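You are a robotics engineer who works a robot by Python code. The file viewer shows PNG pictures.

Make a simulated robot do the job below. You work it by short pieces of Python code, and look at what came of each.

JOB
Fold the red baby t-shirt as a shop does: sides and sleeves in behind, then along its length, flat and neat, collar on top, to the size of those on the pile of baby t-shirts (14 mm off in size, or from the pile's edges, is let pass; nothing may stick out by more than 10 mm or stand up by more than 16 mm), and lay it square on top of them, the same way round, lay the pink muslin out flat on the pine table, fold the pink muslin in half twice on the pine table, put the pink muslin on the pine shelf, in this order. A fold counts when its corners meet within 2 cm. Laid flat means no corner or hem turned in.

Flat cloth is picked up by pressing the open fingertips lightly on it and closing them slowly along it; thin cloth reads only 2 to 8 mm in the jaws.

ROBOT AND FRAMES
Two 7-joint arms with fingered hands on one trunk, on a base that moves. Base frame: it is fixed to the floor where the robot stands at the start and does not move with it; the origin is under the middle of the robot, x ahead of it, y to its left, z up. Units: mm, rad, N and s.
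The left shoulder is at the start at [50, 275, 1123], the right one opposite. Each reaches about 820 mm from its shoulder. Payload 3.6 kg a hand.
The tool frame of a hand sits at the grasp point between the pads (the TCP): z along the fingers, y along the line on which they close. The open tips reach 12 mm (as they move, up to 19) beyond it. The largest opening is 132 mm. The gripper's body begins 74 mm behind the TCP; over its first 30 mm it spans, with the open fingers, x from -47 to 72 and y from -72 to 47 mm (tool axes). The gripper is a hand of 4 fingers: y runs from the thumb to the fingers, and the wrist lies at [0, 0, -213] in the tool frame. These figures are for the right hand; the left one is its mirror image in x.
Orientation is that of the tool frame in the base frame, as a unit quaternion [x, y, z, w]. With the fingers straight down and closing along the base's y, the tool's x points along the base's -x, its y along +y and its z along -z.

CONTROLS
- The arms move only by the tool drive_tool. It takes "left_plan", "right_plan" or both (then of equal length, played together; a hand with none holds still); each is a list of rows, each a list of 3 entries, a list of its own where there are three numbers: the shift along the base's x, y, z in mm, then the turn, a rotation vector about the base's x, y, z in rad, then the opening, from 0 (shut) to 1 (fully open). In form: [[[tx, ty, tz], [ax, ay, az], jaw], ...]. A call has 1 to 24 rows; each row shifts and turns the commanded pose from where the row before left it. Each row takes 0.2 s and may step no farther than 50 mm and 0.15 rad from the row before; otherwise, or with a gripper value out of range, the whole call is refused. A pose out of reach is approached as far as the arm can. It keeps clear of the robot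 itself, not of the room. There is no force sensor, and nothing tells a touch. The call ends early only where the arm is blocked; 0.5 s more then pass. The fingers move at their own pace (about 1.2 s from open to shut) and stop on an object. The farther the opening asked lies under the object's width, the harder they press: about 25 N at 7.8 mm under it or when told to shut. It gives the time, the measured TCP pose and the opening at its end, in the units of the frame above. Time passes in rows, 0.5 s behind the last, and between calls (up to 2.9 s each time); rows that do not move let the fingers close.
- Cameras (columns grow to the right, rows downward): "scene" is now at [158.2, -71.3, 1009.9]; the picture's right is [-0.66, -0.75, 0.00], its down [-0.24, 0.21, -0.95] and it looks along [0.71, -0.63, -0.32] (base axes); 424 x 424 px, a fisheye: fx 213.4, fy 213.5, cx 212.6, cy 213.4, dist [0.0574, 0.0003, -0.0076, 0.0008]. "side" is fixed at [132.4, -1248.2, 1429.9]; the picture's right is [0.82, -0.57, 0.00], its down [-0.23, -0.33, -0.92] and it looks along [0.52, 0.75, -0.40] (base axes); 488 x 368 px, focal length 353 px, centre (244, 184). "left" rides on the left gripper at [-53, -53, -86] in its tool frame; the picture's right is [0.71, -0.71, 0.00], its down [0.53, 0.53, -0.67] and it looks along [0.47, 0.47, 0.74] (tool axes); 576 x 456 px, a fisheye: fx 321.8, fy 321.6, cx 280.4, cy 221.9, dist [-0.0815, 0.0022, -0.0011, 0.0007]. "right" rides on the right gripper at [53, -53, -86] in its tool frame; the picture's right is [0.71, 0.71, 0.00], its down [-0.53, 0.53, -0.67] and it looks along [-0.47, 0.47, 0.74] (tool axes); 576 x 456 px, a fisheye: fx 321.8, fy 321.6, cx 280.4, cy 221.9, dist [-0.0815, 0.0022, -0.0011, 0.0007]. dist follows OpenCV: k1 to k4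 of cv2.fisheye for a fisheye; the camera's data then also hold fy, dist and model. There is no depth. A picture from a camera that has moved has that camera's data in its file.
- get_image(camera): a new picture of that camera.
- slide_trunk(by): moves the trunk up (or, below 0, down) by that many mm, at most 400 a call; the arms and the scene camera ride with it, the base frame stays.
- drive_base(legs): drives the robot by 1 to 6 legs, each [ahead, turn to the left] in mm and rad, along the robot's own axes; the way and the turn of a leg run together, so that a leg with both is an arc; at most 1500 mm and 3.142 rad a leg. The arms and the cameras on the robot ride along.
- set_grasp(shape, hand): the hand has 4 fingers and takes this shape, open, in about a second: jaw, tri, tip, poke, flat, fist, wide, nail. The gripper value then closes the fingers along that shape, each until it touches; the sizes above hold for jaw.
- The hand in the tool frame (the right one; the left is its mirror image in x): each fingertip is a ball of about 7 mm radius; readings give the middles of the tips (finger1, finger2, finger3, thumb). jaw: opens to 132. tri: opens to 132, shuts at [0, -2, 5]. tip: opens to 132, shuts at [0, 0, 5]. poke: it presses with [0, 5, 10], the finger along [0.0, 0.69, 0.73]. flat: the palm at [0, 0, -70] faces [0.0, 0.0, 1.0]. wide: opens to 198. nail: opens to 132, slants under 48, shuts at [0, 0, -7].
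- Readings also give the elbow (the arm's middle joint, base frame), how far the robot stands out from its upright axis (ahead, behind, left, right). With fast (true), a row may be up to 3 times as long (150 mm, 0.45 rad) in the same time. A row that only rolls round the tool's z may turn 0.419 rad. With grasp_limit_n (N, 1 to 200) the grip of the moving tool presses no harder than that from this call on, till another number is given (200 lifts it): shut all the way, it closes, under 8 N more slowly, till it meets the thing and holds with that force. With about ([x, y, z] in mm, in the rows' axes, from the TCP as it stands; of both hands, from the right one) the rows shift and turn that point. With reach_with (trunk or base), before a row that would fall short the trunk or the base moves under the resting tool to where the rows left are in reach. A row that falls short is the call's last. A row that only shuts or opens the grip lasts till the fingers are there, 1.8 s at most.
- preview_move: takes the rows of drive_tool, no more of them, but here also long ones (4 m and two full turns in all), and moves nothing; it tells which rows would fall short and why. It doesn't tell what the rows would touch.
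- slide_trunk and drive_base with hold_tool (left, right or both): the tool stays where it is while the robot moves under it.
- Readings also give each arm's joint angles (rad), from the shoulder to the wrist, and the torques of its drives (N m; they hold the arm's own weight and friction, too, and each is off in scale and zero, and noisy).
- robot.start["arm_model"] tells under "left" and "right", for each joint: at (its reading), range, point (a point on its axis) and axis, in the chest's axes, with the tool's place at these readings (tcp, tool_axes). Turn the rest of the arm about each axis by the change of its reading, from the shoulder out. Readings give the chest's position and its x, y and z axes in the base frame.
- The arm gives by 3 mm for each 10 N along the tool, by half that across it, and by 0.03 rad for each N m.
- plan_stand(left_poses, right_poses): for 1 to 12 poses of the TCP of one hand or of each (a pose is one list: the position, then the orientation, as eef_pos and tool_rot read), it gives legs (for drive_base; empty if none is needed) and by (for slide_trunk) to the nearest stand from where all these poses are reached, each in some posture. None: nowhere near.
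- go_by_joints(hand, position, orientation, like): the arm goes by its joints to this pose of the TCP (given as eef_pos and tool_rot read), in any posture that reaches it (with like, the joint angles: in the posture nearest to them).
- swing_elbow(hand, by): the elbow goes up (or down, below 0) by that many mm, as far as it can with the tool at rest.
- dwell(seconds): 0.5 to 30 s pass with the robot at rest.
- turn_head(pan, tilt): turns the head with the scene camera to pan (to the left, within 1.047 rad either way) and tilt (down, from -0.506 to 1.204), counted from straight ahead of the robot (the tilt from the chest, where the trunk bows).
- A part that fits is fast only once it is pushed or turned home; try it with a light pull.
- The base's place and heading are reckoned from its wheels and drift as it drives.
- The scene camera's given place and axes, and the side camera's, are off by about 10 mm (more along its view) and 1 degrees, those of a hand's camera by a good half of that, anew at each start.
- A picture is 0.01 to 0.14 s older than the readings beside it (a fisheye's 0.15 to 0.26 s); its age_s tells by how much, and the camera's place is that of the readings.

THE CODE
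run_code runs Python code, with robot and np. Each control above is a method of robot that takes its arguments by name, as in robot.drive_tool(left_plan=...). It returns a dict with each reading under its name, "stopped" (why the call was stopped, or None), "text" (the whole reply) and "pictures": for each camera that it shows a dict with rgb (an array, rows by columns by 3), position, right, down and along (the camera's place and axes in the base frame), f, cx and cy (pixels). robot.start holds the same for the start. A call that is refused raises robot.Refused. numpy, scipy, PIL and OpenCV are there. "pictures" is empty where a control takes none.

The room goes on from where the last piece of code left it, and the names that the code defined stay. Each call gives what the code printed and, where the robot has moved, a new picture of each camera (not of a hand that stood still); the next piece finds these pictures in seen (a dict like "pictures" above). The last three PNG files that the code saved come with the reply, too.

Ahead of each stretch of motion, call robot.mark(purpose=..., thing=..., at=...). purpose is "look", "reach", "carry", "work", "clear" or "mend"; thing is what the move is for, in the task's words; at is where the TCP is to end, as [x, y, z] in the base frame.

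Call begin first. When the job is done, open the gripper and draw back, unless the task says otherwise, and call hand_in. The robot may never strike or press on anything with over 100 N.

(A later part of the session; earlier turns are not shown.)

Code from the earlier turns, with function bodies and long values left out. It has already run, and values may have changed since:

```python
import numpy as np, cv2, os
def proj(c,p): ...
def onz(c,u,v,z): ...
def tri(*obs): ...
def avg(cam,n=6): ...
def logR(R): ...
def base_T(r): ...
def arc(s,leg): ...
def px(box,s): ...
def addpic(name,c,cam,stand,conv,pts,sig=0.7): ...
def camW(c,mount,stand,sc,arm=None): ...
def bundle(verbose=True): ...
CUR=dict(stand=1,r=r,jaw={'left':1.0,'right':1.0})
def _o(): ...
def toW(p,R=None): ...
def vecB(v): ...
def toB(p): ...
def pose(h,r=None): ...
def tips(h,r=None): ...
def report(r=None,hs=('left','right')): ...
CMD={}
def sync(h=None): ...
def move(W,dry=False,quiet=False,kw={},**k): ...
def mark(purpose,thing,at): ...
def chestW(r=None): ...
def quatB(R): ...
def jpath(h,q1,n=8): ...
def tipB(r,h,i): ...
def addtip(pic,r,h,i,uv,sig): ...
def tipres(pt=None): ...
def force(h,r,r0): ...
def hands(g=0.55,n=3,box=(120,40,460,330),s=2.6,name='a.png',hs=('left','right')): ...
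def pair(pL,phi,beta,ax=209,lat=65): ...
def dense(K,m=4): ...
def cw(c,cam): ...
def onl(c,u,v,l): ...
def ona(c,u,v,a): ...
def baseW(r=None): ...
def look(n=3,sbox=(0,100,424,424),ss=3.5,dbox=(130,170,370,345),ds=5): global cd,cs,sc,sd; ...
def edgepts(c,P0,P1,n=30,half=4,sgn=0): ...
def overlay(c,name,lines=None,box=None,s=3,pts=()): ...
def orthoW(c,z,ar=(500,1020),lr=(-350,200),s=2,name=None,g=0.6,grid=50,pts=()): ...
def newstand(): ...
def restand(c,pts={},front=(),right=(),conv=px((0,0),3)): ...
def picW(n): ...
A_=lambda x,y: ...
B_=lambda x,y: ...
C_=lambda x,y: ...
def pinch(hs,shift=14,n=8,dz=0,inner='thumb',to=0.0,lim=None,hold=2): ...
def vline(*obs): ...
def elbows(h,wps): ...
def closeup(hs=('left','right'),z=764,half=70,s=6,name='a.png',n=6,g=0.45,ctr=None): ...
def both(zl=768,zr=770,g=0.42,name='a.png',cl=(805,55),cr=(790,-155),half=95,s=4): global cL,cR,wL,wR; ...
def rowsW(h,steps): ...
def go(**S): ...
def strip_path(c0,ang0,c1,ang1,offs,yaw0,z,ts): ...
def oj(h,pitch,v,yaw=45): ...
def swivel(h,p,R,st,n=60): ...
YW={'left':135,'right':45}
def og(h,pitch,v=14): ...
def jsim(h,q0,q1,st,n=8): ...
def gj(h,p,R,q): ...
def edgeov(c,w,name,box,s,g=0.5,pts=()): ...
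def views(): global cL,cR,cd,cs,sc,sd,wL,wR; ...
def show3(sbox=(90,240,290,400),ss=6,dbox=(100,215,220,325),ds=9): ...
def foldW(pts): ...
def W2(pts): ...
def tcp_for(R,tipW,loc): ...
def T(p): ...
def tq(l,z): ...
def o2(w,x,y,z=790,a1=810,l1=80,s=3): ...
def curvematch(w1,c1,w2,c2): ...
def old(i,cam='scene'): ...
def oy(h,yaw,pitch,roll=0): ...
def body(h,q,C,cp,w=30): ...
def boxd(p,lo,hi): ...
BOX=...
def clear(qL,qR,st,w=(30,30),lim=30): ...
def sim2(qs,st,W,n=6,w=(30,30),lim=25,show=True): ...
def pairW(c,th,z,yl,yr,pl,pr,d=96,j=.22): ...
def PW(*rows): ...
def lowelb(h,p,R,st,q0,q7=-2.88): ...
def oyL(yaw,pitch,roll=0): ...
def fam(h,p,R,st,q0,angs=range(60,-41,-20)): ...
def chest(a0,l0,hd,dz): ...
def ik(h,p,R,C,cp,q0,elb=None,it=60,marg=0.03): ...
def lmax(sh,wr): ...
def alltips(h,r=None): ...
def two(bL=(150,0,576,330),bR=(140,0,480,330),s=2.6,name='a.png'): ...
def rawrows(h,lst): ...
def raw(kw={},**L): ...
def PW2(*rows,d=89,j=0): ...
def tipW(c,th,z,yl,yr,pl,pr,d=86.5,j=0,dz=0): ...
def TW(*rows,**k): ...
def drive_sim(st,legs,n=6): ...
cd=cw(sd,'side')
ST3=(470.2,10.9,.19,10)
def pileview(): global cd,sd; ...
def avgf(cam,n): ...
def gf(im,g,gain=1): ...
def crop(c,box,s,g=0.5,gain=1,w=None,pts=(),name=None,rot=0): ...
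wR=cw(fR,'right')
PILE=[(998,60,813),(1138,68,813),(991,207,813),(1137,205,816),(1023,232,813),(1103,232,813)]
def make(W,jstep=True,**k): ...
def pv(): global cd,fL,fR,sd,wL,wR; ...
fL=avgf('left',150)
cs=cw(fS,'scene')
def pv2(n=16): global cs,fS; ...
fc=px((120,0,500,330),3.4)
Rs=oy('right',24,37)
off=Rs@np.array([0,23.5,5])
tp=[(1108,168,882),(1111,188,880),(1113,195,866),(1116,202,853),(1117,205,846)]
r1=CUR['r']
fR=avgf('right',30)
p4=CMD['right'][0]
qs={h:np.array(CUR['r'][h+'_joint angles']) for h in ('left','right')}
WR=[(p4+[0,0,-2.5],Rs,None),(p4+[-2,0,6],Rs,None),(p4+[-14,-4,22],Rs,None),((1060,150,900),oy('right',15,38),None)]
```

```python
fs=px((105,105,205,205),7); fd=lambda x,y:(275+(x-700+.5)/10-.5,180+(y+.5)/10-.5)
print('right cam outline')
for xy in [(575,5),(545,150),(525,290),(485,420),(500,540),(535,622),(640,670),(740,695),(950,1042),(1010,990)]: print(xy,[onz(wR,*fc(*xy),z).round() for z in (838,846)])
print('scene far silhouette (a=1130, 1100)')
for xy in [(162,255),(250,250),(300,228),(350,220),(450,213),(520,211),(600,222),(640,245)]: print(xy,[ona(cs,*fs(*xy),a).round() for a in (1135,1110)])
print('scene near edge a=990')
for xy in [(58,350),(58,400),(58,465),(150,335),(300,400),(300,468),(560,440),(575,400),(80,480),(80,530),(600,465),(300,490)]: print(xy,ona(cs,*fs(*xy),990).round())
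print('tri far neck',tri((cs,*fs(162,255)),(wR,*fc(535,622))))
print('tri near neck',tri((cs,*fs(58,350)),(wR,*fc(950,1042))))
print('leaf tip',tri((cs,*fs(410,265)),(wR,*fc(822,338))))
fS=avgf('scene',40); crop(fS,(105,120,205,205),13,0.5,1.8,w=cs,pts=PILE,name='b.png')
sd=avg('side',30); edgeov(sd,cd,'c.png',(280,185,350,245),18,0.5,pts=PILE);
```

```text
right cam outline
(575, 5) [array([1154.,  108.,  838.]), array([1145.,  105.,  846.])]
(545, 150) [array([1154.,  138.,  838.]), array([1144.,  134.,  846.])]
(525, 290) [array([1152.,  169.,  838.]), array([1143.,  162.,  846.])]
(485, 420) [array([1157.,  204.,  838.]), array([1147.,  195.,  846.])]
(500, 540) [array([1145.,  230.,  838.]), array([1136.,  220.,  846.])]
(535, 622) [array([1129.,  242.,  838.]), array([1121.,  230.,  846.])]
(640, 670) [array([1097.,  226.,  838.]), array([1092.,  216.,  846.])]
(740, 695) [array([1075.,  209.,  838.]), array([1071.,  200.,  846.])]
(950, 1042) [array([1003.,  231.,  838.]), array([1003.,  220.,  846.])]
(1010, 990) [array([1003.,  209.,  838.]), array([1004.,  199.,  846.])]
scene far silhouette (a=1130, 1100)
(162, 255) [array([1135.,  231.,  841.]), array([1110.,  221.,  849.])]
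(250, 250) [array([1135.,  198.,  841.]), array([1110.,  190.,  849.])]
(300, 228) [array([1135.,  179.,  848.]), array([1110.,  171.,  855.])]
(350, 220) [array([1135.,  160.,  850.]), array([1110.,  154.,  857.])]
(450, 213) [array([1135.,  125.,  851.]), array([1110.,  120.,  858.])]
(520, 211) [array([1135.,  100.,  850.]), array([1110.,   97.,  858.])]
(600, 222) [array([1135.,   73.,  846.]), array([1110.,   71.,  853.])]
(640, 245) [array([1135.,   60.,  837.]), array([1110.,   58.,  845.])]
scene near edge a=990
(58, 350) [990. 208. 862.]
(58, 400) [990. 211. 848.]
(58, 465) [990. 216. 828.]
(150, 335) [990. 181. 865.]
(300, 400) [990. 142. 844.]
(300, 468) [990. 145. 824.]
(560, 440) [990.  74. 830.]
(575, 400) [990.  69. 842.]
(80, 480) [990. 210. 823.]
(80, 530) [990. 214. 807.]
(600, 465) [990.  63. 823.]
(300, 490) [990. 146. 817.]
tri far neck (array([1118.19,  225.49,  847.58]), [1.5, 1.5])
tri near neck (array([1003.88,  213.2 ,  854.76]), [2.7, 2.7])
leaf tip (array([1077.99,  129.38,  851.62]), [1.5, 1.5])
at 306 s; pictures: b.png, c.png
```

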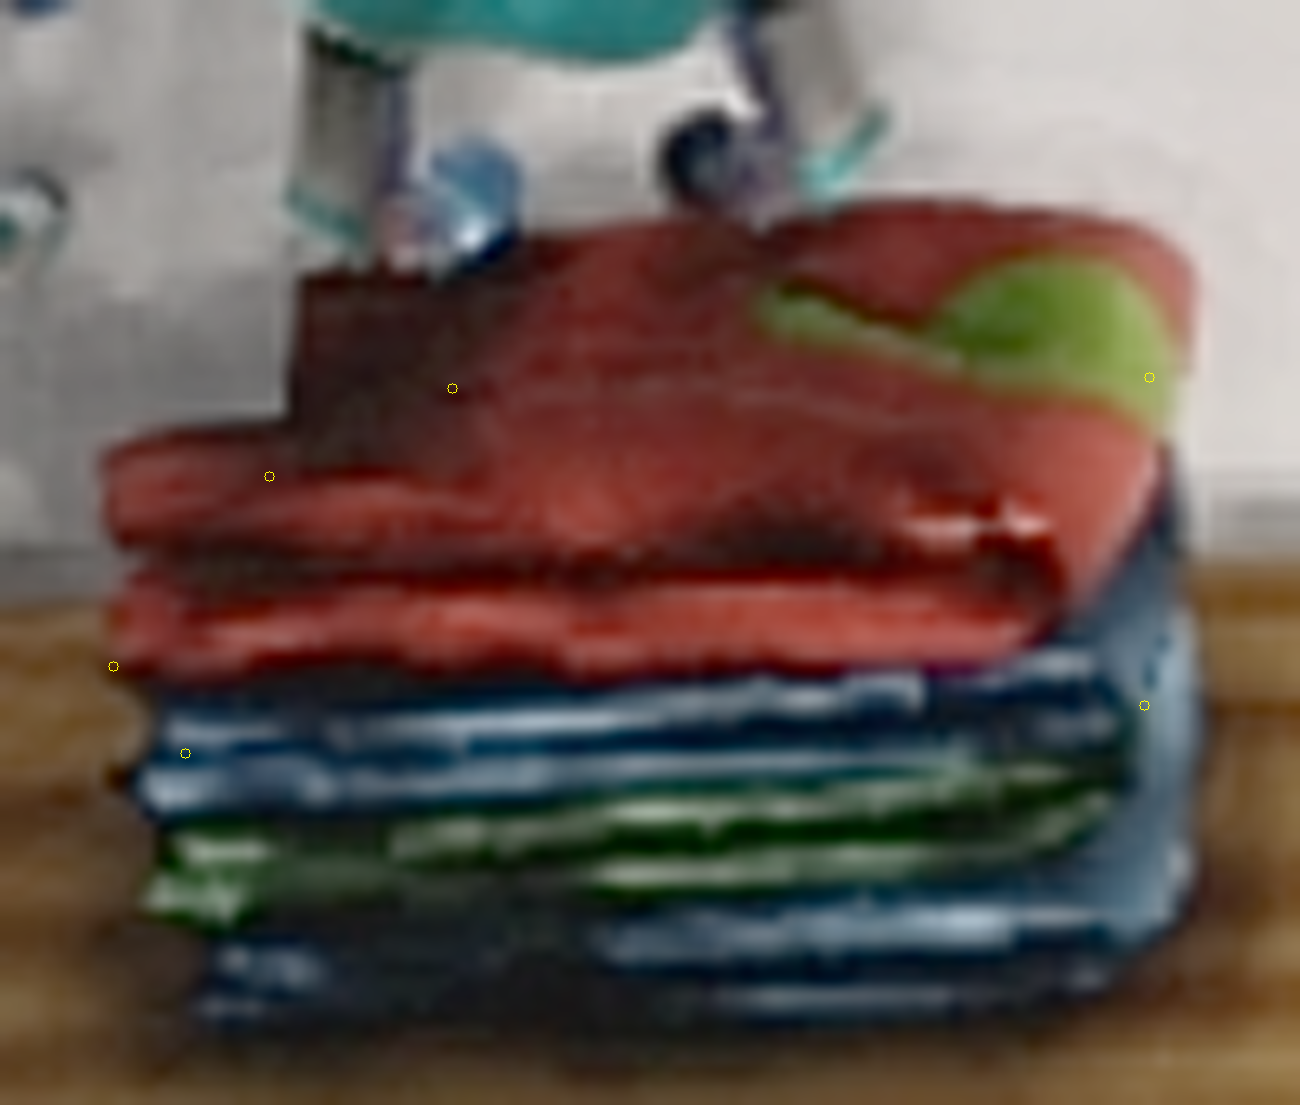

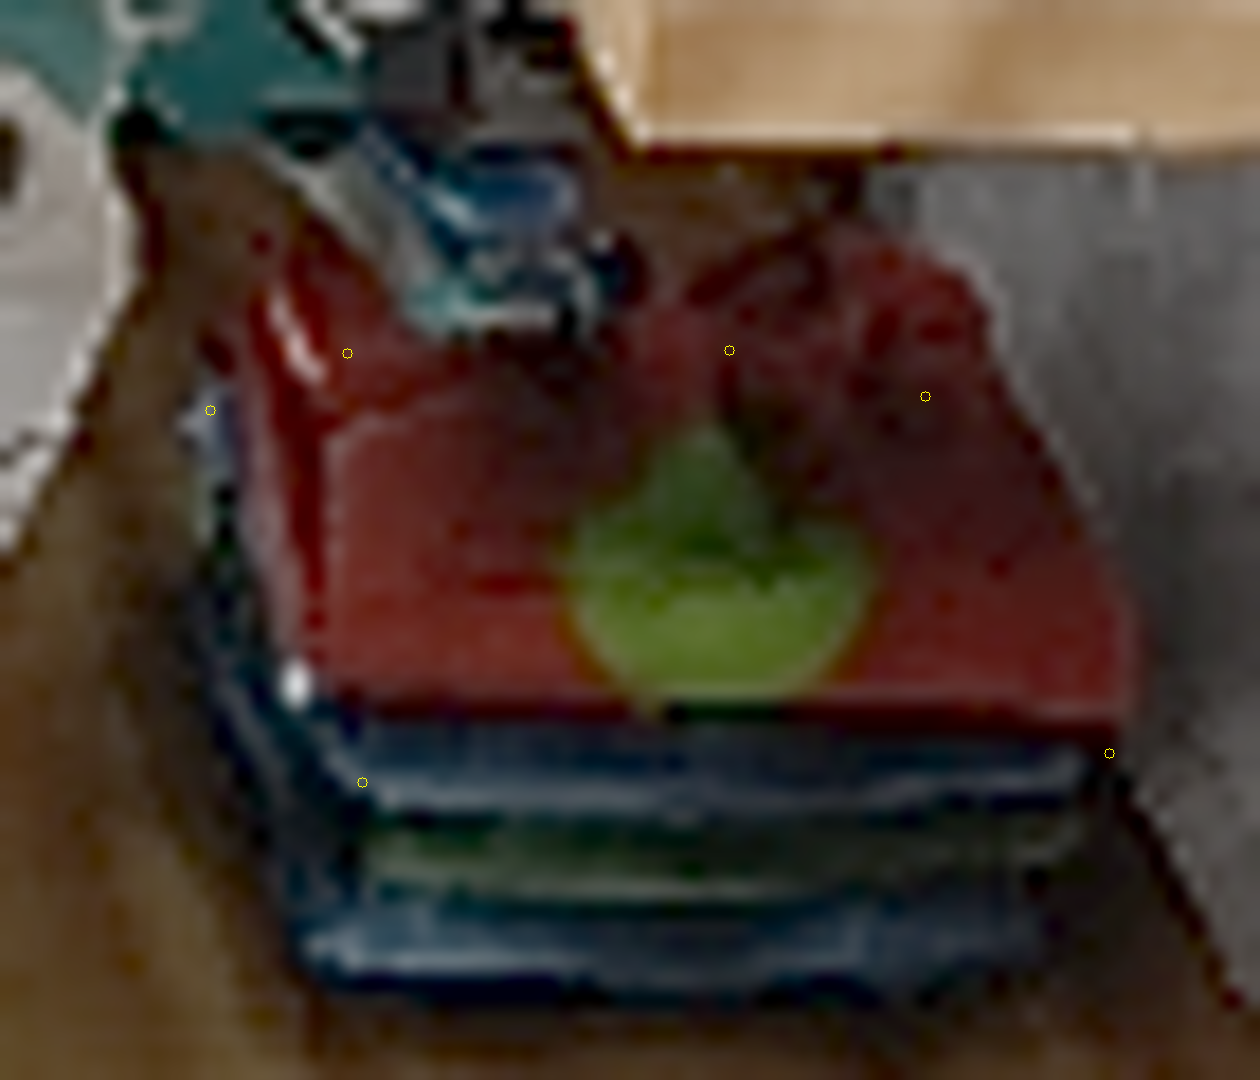

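```python
qs={h:np.array(CUR['r'][h+'_joint angles']) for h in ('left','right')}
WR=[((1040,40,900),oy('right',15,38),None),((1035,-10,895),oy('right',20,38),.8)]
sim2(qs,ST3,{'right':WR},w=(46,33))
# preview where the pile falls in the right camera at the last pose
p,R=WR[-1][:2]; p=np.array(p,float); p0,R0=pose('right'); D=R@R0.T
w2=dict(wR,position=p+D@(np.array(wR['position'])-p0),right=D@np.array(wR['right']),down=D@np.array(wR['down']),along=D@np.array(wR['along']))
print(w2['position'].round(),np.round(w2['along'],2)); print(proj(w2,np.array(PILE,float)).round()); print(proj(w2,np.array([(980,-70,780),(1160,-70,780),(1070,-150,800),(980,-240,780)],float)).round())
```

```text
r [1040.   40.  900.] err 0 elb [ 861. -292. 1019.] wr [ 876.   -4. 1032.] [ 1.15  0.58 -1.15  1.85  0.37 -1.45 -0.98]
      {}
r [1035.  -10.  895.] err 0 elb [ 848. -356. 1024.] wr [ 876.  -68. 1027.] [ 1.07  0.78 -1.13  2.    0.39 -1.32 -1.04]
      {}
[995. -96. 954.] [ 0.32  0.83 -0.46]
[[398. 256.]
 [272. 123.]
 [328. 323.]
 [247. 217.]
 [303. 306.]
 [262. 251.]]
[[560. 131.]
 [333. -36.]
 [469. -85.]
 [642. -53.]]
at 306 s; pictures: none, as the robot has not moved
```

```python
mark('reach','pink muslin',(1035,-10,895))
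move({'right':[((1045,70,900),oy('right',15,38),.8),((1035,-10,895),oy('right',20,38),None)]},step=40)
fR=avgf('right',20); wR=cw(fR,'right'); crop(fR,(180,40,480,350),4,0.5,1.6,w=wR,pts=PILE,name='c.png')
fS=avgf('scene',30); crop(fS,(105,120,205,205),13,0.5,1.8,name='b.png')
fL=avgf('left',20); wL=cw(fL,'left')
```

```text
t 307.6 stopped None
right tcp [1033.6  -10.   895.1] z [ 0.74  0.27 -0.62] y [-0.65  0.52 -0.56] w 104.1 elb [ 849. -357. 1023.] q [ 1.07  0.79 -1.12  2.02  0.39 -1.33 -1.04]
    tips [[0.3, 59.5, 5.2], [0.3, -59.7, 4.2]] tq [12.84  4.15  6.54  0.99 -0.37  0.14 -0.02]
at 308 s; pictures: scene, right, side, c.png, b.png
```

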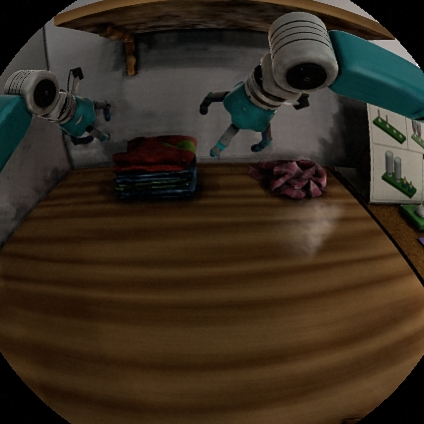

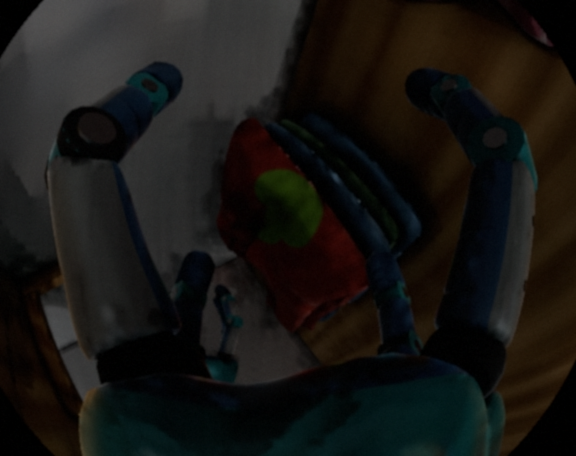

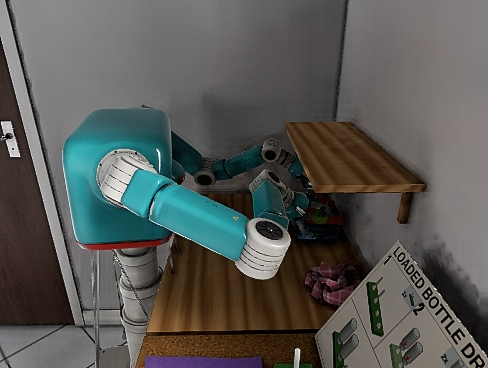

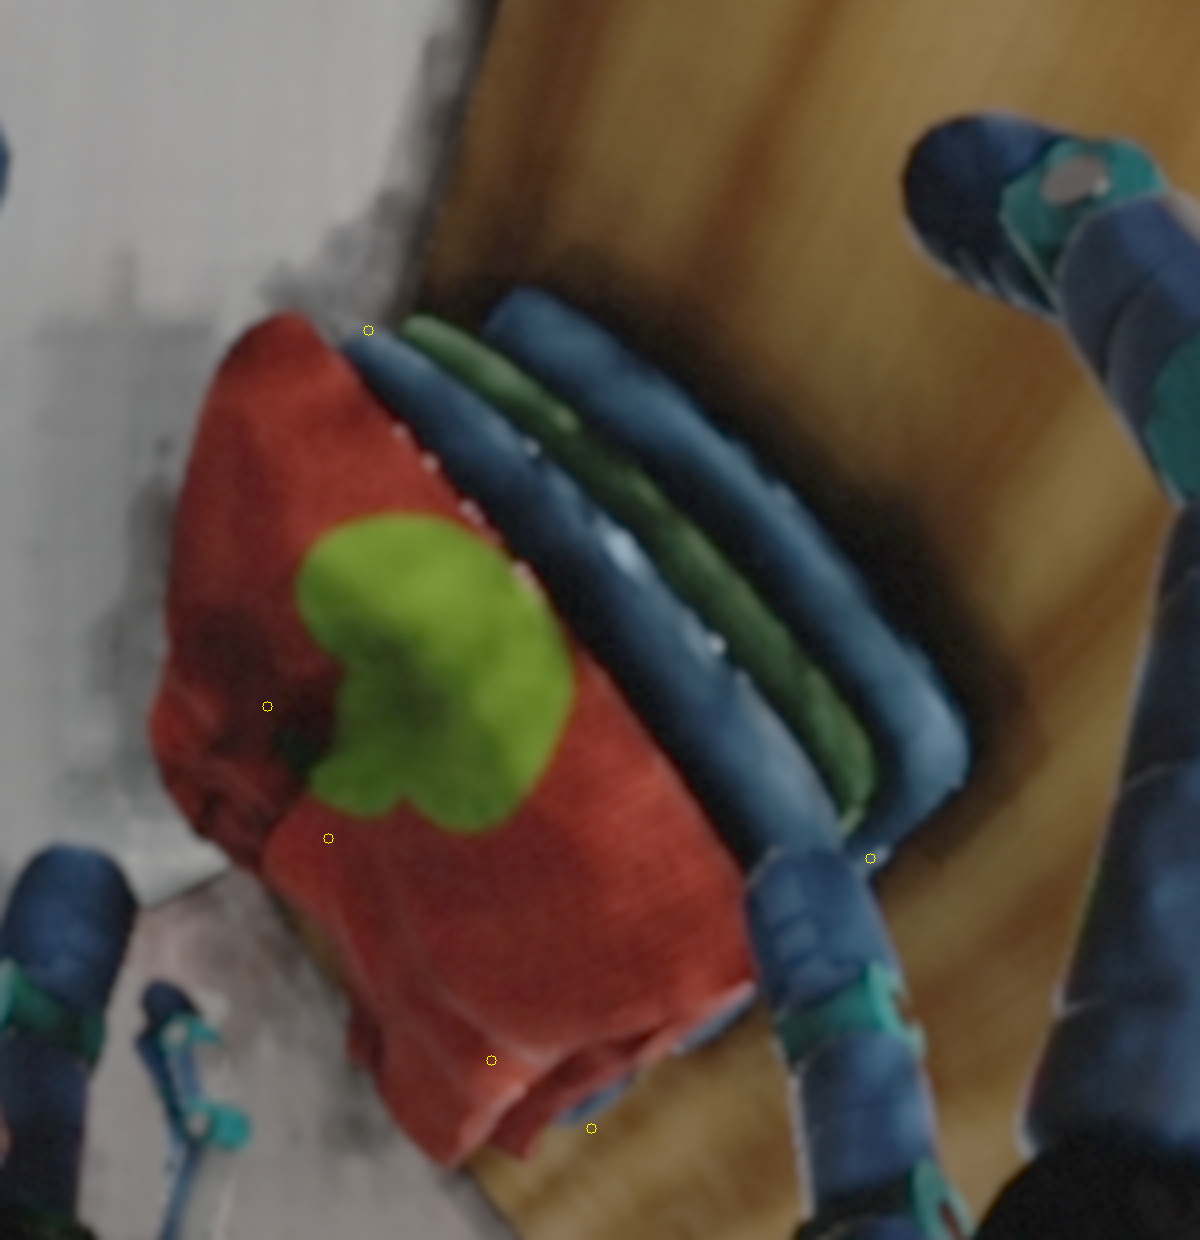

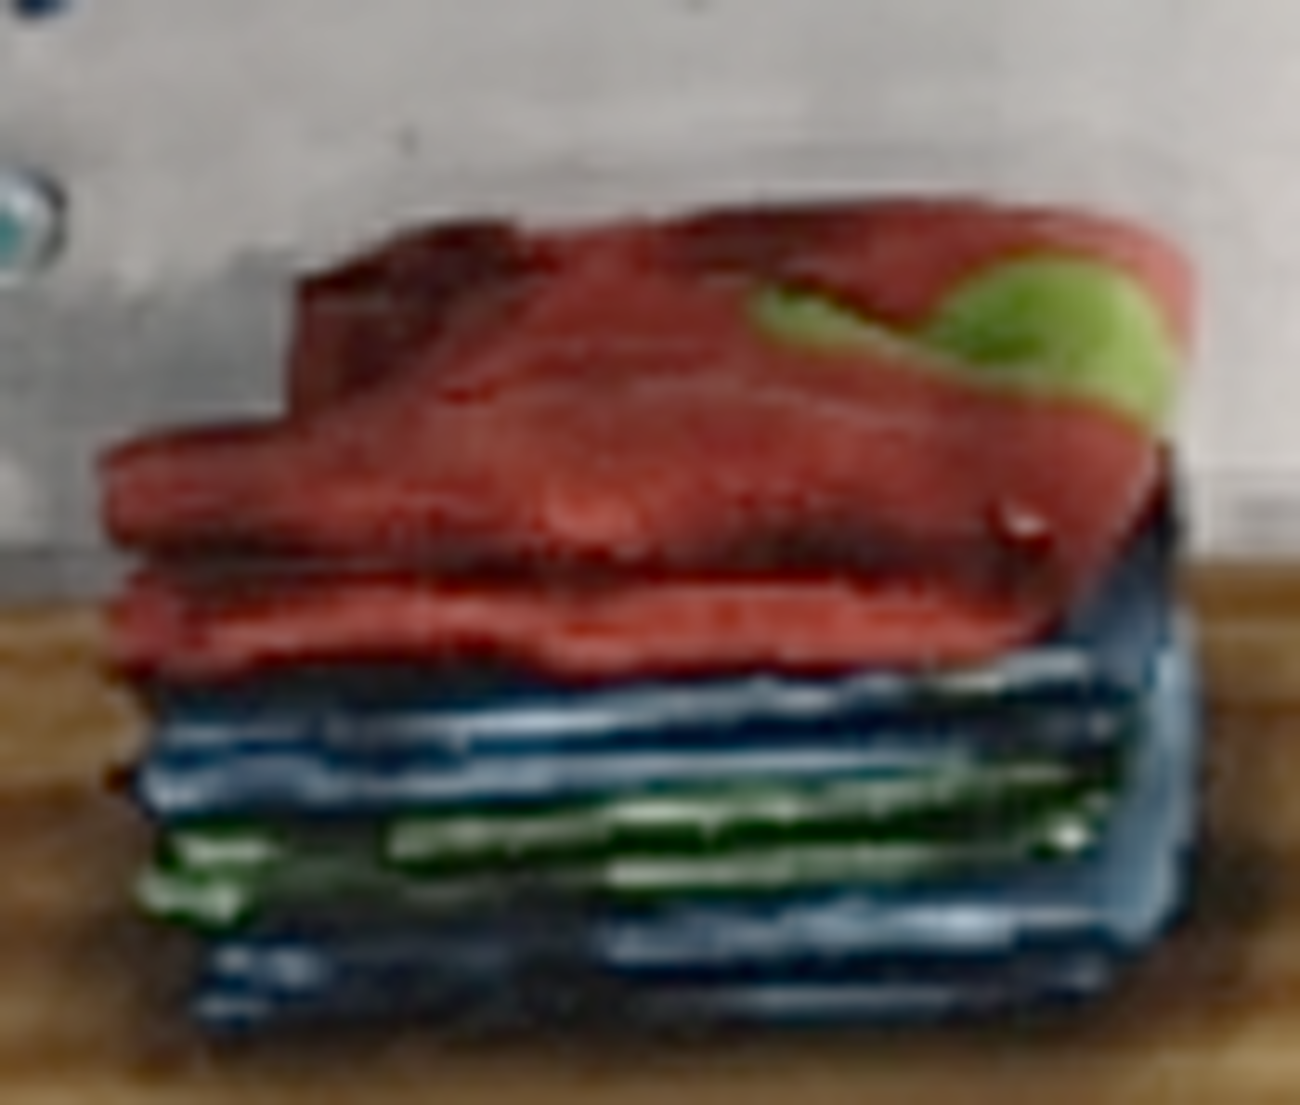

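```python
f4=px((180,40,480,350),4); f13=px((105,120,205,205),13)
print('far fold corner red',tri((wR,*f4(297,314)),(cs,*f13(1192,300))),[onz(wR,*f4(297,314),z).round() for z in (828,835)])
print('far fold corner blue',[onz(wR,*f4(368,330),z).round() for z in (808,813)])
print('green',[onz(wR,*f4(420,316),z).round() for z in (788,794)],'blue0',[onz(wR,*f4(525,288),z).round() for z in (769,775)])
for nm,xy,zs in [('red near bottom',(752,985),(822,828)),('red near bottom',(670,1050),(822,828)),('hem corner',(525,1160),(822,828)),('blue near',(720,1030),(808,813)),('blue near',(570,1122),(808,813)),
   ('top near corner',(452,1168),(842,850)),('top near',(540,1075),(842,850)),('top near',(650,1030),(838,845)),('far edge',(215,380),(842,848)),('far edge',(175,520),(842,848)),('far edge',(165,660),(842,848)),('far sh',(150,735),(842,848)),('far neck',(200,835),(842,848)),('fold',(570,640),(826,832)),('fold',(750,860),(826,832)),('fold',(400,430),(826,832)),('bfold',(690,620),(805,810)),('bfold',(520,440),(805,810)),('bfold',(830,800),(805,810))]:
    print(nm,[onz(wR,*f4(*xy),z).round() for z in zs])
print('leaf',tri((wR,*f4(312,785)),(cs,*f13(750,308))))
print('near corner',tri((wR,*f4(452,1168)),(cs,*f13(105,530))),tri((wR,*f4(525,1160)),(cs,*f13(108,650))))
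print('far sh',tri((wR,*f4(150,735)),(cs,*f13(450,222))))
print('near neck',tri((wR,*f4(350,1055)),(cs,*f13(102,462))))
```

```text
far fold corner red (array([1140.71,   59.99,  828.6 ]), [1.1, 1.1]) [array([1143.,   62.,  828.]), array([1135.,   54.,  835.])]
far fold corner blue [array([1143.,   74.,  808.]), array([1138.,   68.,  813.])]
green [array([1149.,   81.,  788.]), array([1143.,   74.,  794.])] blue0 [array([1139.,   70.,  769.]), array([1134.,   64.,  775.])]
red near bottom [array([995.,  96., 822.]), array([994.,  88., 828.])]
red near bottom [array([995., 134., 822.]), array([995., 124., 828.])]
hem corner [array([994., 234., 822.]), array([994., 219., 828.])]
blue near [array([991., 137., 808.]), array([991., 129., 813.])]
blue near [array([996., 226., 808.]), array([996., 215., 813.])]
top near corner [array([1004.,  230.,  842.]), array([1003.,  206.,  850.])]
top near [array([1007.,  149.,  842.]), array([1006.,  131.,  850.])]
top near [array([1000.,  108.,  838.]), array([999.,  95., 845.])]
far edge [array([1147.,   78.,  842.]), array([1139.,   69.,  848.])]
far edge [array([1155.,  130.,  842.]), array([1146.,  118.,  848.])]
far edge [array([1152.,  184.,  842.]), array([1144.,  169.,  848.])]
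far sh [array([1156.,  228.,  842.]), array([1147.,  210.,  848.])]
far neck [array([1126.,  241.,  842.]), array([1119.,  223.,  848.])]
fold [array([1059.,   69.,  826.]), array([1056.,   61.,  832.])]
fold [array([1011.,   69.,  826.]), array([1010.,   61.,  832.])]
fold [array([1110.,   66.,  826.]), array([1104.,   58.,  832.])]
bfold [array([1051.,   65.,  805.]), array([1049.,   60.,  810.])]
bfold [array([1099.,   67.,  805.]), array([1095.,   61.,  810.])]
bfold [array([1010.,   68.,  805.]), array([1010.,   62.,  810.])]
leaf (array([1081.23,  131.58,  849.97]), [1.9, 1.9])
near corner (array([1003.69,  218.11,  845.48]), [0.5, 0.5]) (array([994.45, 217.44, 828.99]), [0.3, 0.3])
far sh (array([1143.26,  202.68,  849.29]), [1.3, 1.3])
near neck (array([1046.16,  237.52,  841.8 ]), [1.9, 1.9])
at 308 s; pictures: none, as the robot has not moved
```

```python
qs={h:np.array(CUR['r'][h+'_joint angles']) for h in ('left','right')}
print(YW)
def camat(h,p,R):
    c=dict(wR if h=='right' else wL); p0,R0=pose(h); D=R@R0.T; p=np.array(p,float)
    return dict(c,position=p+D@(np.array(c['position'])-p0),right=D@np.array(c['right']),down=D@np.array(c['down']),along=D@np.array(c['along']))
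for yaw,pit,roll,p in [(15,40,-90,(1050,-150,900)),(0,40,-90,(1050,-150,900)),(-10,40,-90,(1050,-150,900))]:
    R=oy('right',yaw,pit,roll); sim2(qs,ST3,{'right':[(p,R,.8)]},n=12,w=(46,105)); w2=camat('right',p,R); print(w2['position'].round(),np.round(w2['along'],2),proj(w2,np.array([(980,-70,780),(1160,-70,780),(1160,-240,780),(980,-240,780)],float)).round().tolist())
print(BOX)
```

```text
{'left': 45, 'right': 45}
r [1050. -150.  900.] err 0 elb [ 812. -449. 1146.] wr [ 891. -192. 1038.] [ 1.36  1.25 -1.57  2.14  0.49 -0.99 -2.34]
      {}
[1025. -151. 1009.] [ 0.14  0.03 -0.99] [[160.0, 294.0], [229.0, 84.0], [422.0, 136.0], [377.0, 352.0]]
r [1050. -150.  900.] err 0 elb [ 834. -418. 1133.] wr [ 885. -150. 1038.] [ 1.36  1.12 -1.54  2.12  0.53 -1.3  -2.15]
      {}
[1025. -144. 1009.] [ 0.14 -0.   -0.99] [[179.0, 325.0], [191.0, 102.0], [391.0, 105.0], [404.0, 324.0]]
r [1050. -150.  900.] err 0 elb [ 848. -394. 1126.] wr [ 888. -121. 1038.] [ 1.38  1.03 -1.52  2.07  0.58 -1.48 -2.04]
      {}
[1026. -140. 1009.] [ 0.14 -0.03 -0.99] [[197.0, 343.0], [169.0, 120.0], [367.0, 90.0], [417.0, 302.0]]
{'table': ([576, -1500, 734], [1172, 441, 759.5]), 'wallL': ([-999, 458, 0], [1300, 900, 3000]), 'wallB': ([1188, -2000, 0], [1500, 900, 3000]), 'shelf': ([956, -273, 1097], [1188, 260, 1119]), 'brL': ([995, 175, 1075], [1188, 205, 1097]), 'brLv': ([1166, 175, 980], [1188, 205, 1097]), 'brR': ([995, -225, 1075], [1188, -195, 1097]), 'brRv': ([1166, -225, 980], [1188, -195, 1097]), 'pile': ([991, 52, 759], [1141, 228, 816]), 'poster': ([965, -700, 759], [1188, -335, 1080])}
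at 308 s; pictures: none, as the robot has not moved
```

```python
mark('reach','pink muslin',(1045,-150,895))
move({'right':[((1045,-150,895),oy('right',0,40,-90),None)]},step=40)
fR=avgf('right',16); wR=cw(fR,'right'); crop(fR,(140,60,440,360),4,0.55,1.2,name='c.png')
fS=avgf('scene',20); crop(fS,(240,145,340,210),13,0.55,1.5,name='b.png')
orthoW(wR,785,(940,1190),(-280,-20),4,'a.png',g=0.55);
```

```text
t 310.4 stopped None
right tcp [1043.9 -150.   895.1] z [ 0.76 -0.   -0.65] y [-0.46 -0.71 -0.54] w 104.1 elb [ 835. -419. 1130.] q [ 1.35  1.13 -1.53  2.15  0.51 -1.32 -2.14]
    tips [[0.3, 59.5, 5.2], [0.3, -59.7, 4.2]] tq [11.97  3.94  6.23  0.16 -0.35 -0.06 -0.08]
at 310 s; pictures: scene, right, side, c.png, b.png, a.png
```

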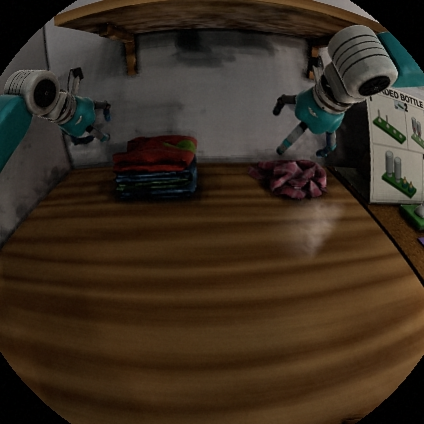

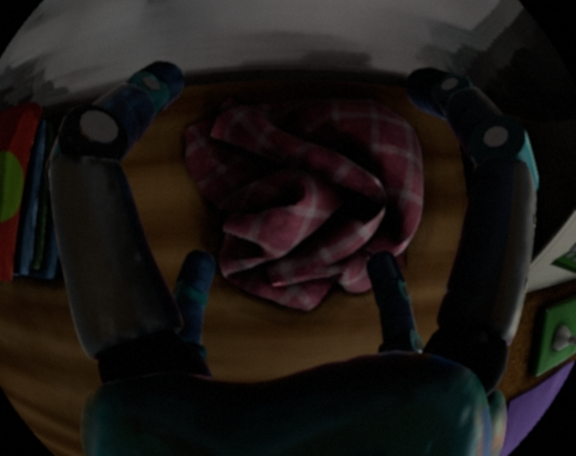

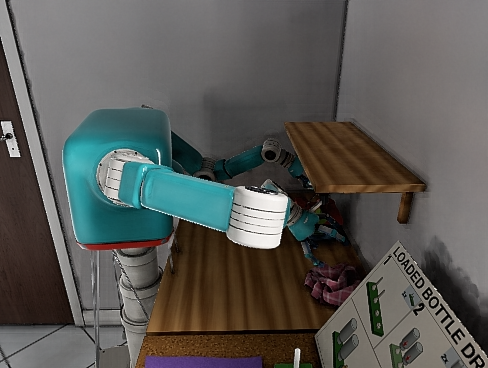

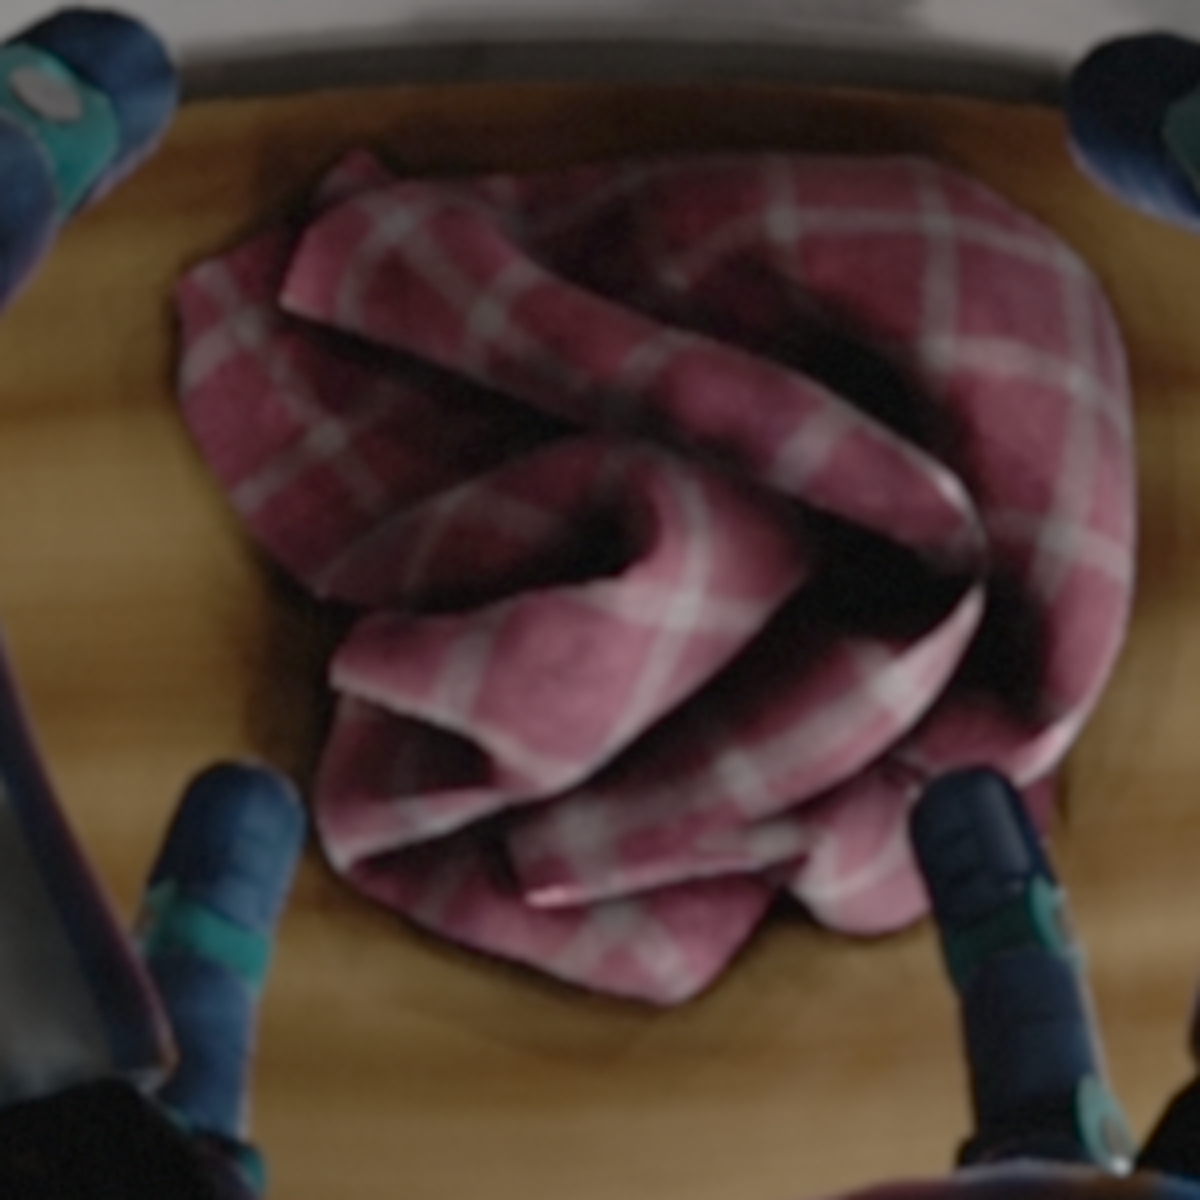

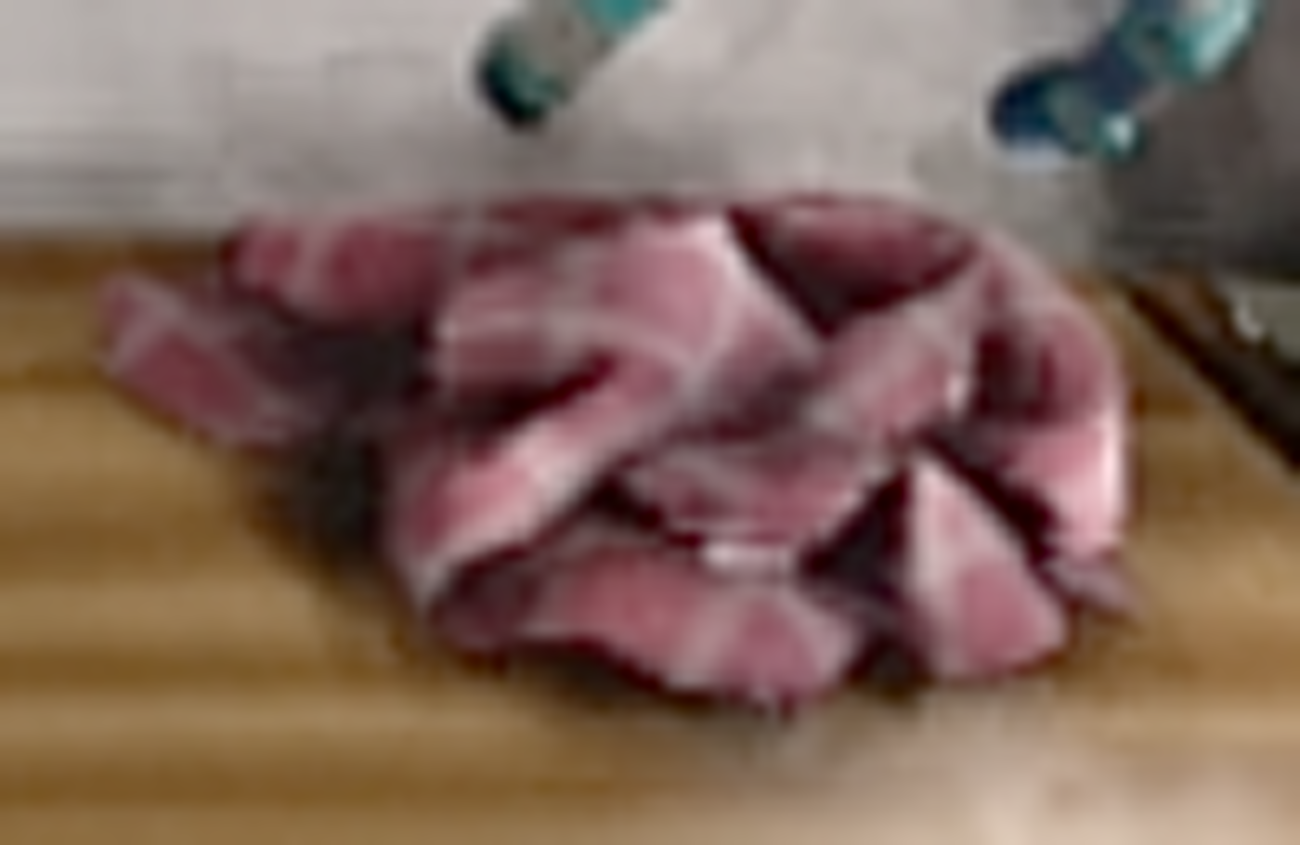

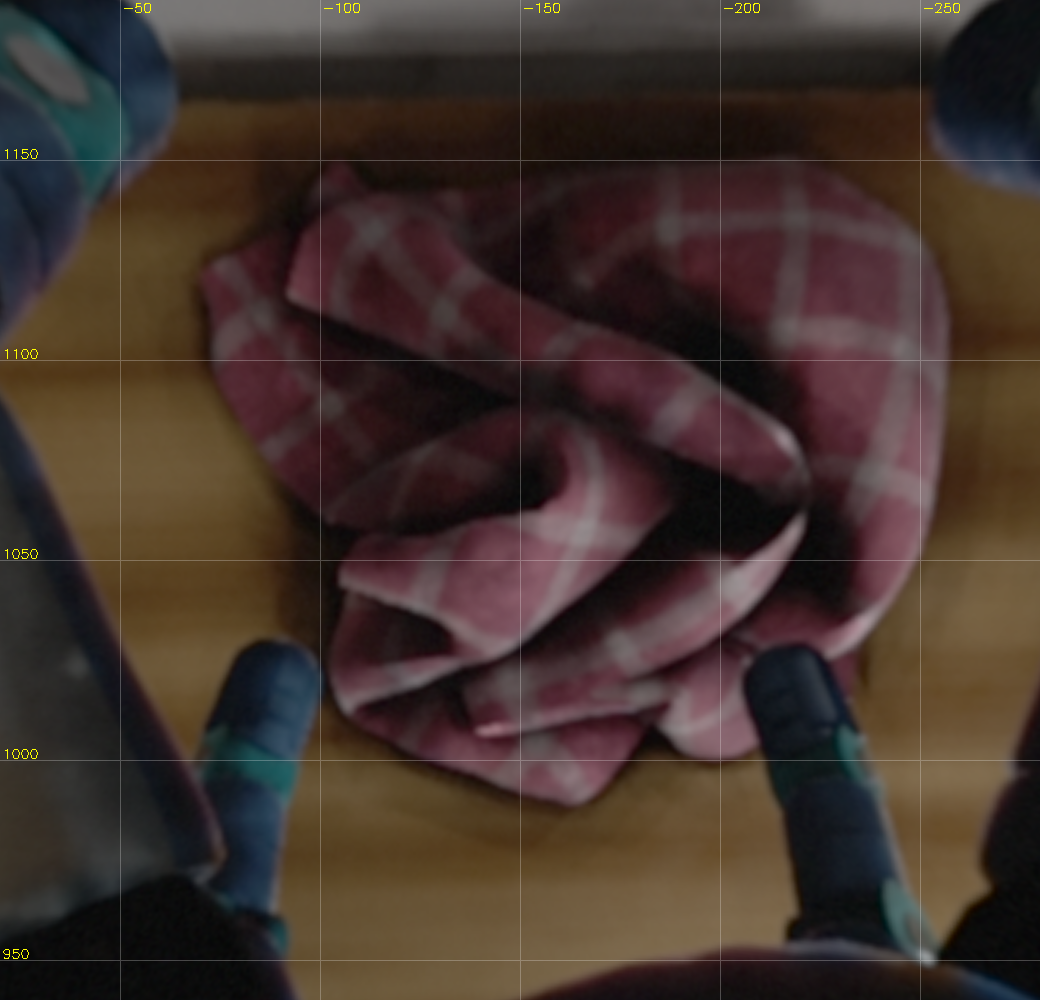

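```python
fR=avgf('right',40); V1=(fR,dict(wR))
g4=px((140,60,440,360),4); s13=px((240,145,340,210),13)
for nm,r_,s_ in [('A',(280,300),(222,258)),('B',(527,902),(700,555)),('C',(178,287),(103,292)),('E',(333,680),(440,345)),('F',(340,868),(425,605)),('G',(670,1003),(785,708)),('U',(985,570),(975,245)),('H',(775,885),(858,645))]:
    print(nm,tri((wR,*g4(*r_)),(cs,*s13(*s_))))
crop(fR,(175,85,335,205),8,0.55,1.6,name='a.png'); crop(fR,(205,205,405,325),6.5,0.55,1.3,name='c.png')
sd=avg('side',30); edgeov(sd,cd,'b.png',(298,255,368,315),16,0.6);
```

```text
A (array([1118.51,  -90.95,  779.96]), [0.6, 0.6])
B (array([1004.16, -143.79,  782.69]), [5.4, 5.4])
C (array([1126.25,  -67.99,  769.82]), [2.6, 2.6])
E (array([1041.93, -109.8 ,  800.07]), [2.1, 2.1])
F (array([1010.85, -105.06,  767.39]), [1.4, 1.4])
G (array([ 986.36, -164.23,  763.28]), [1.2, 1.2])
U (array([1057.59, -212.95,  815.86]), [2.0, 2.0])
H (array([1008.15, -185.32,  762.12]), [0.1, 0.1])
at 310 s; pictures: a.png, c.png, b.png
```

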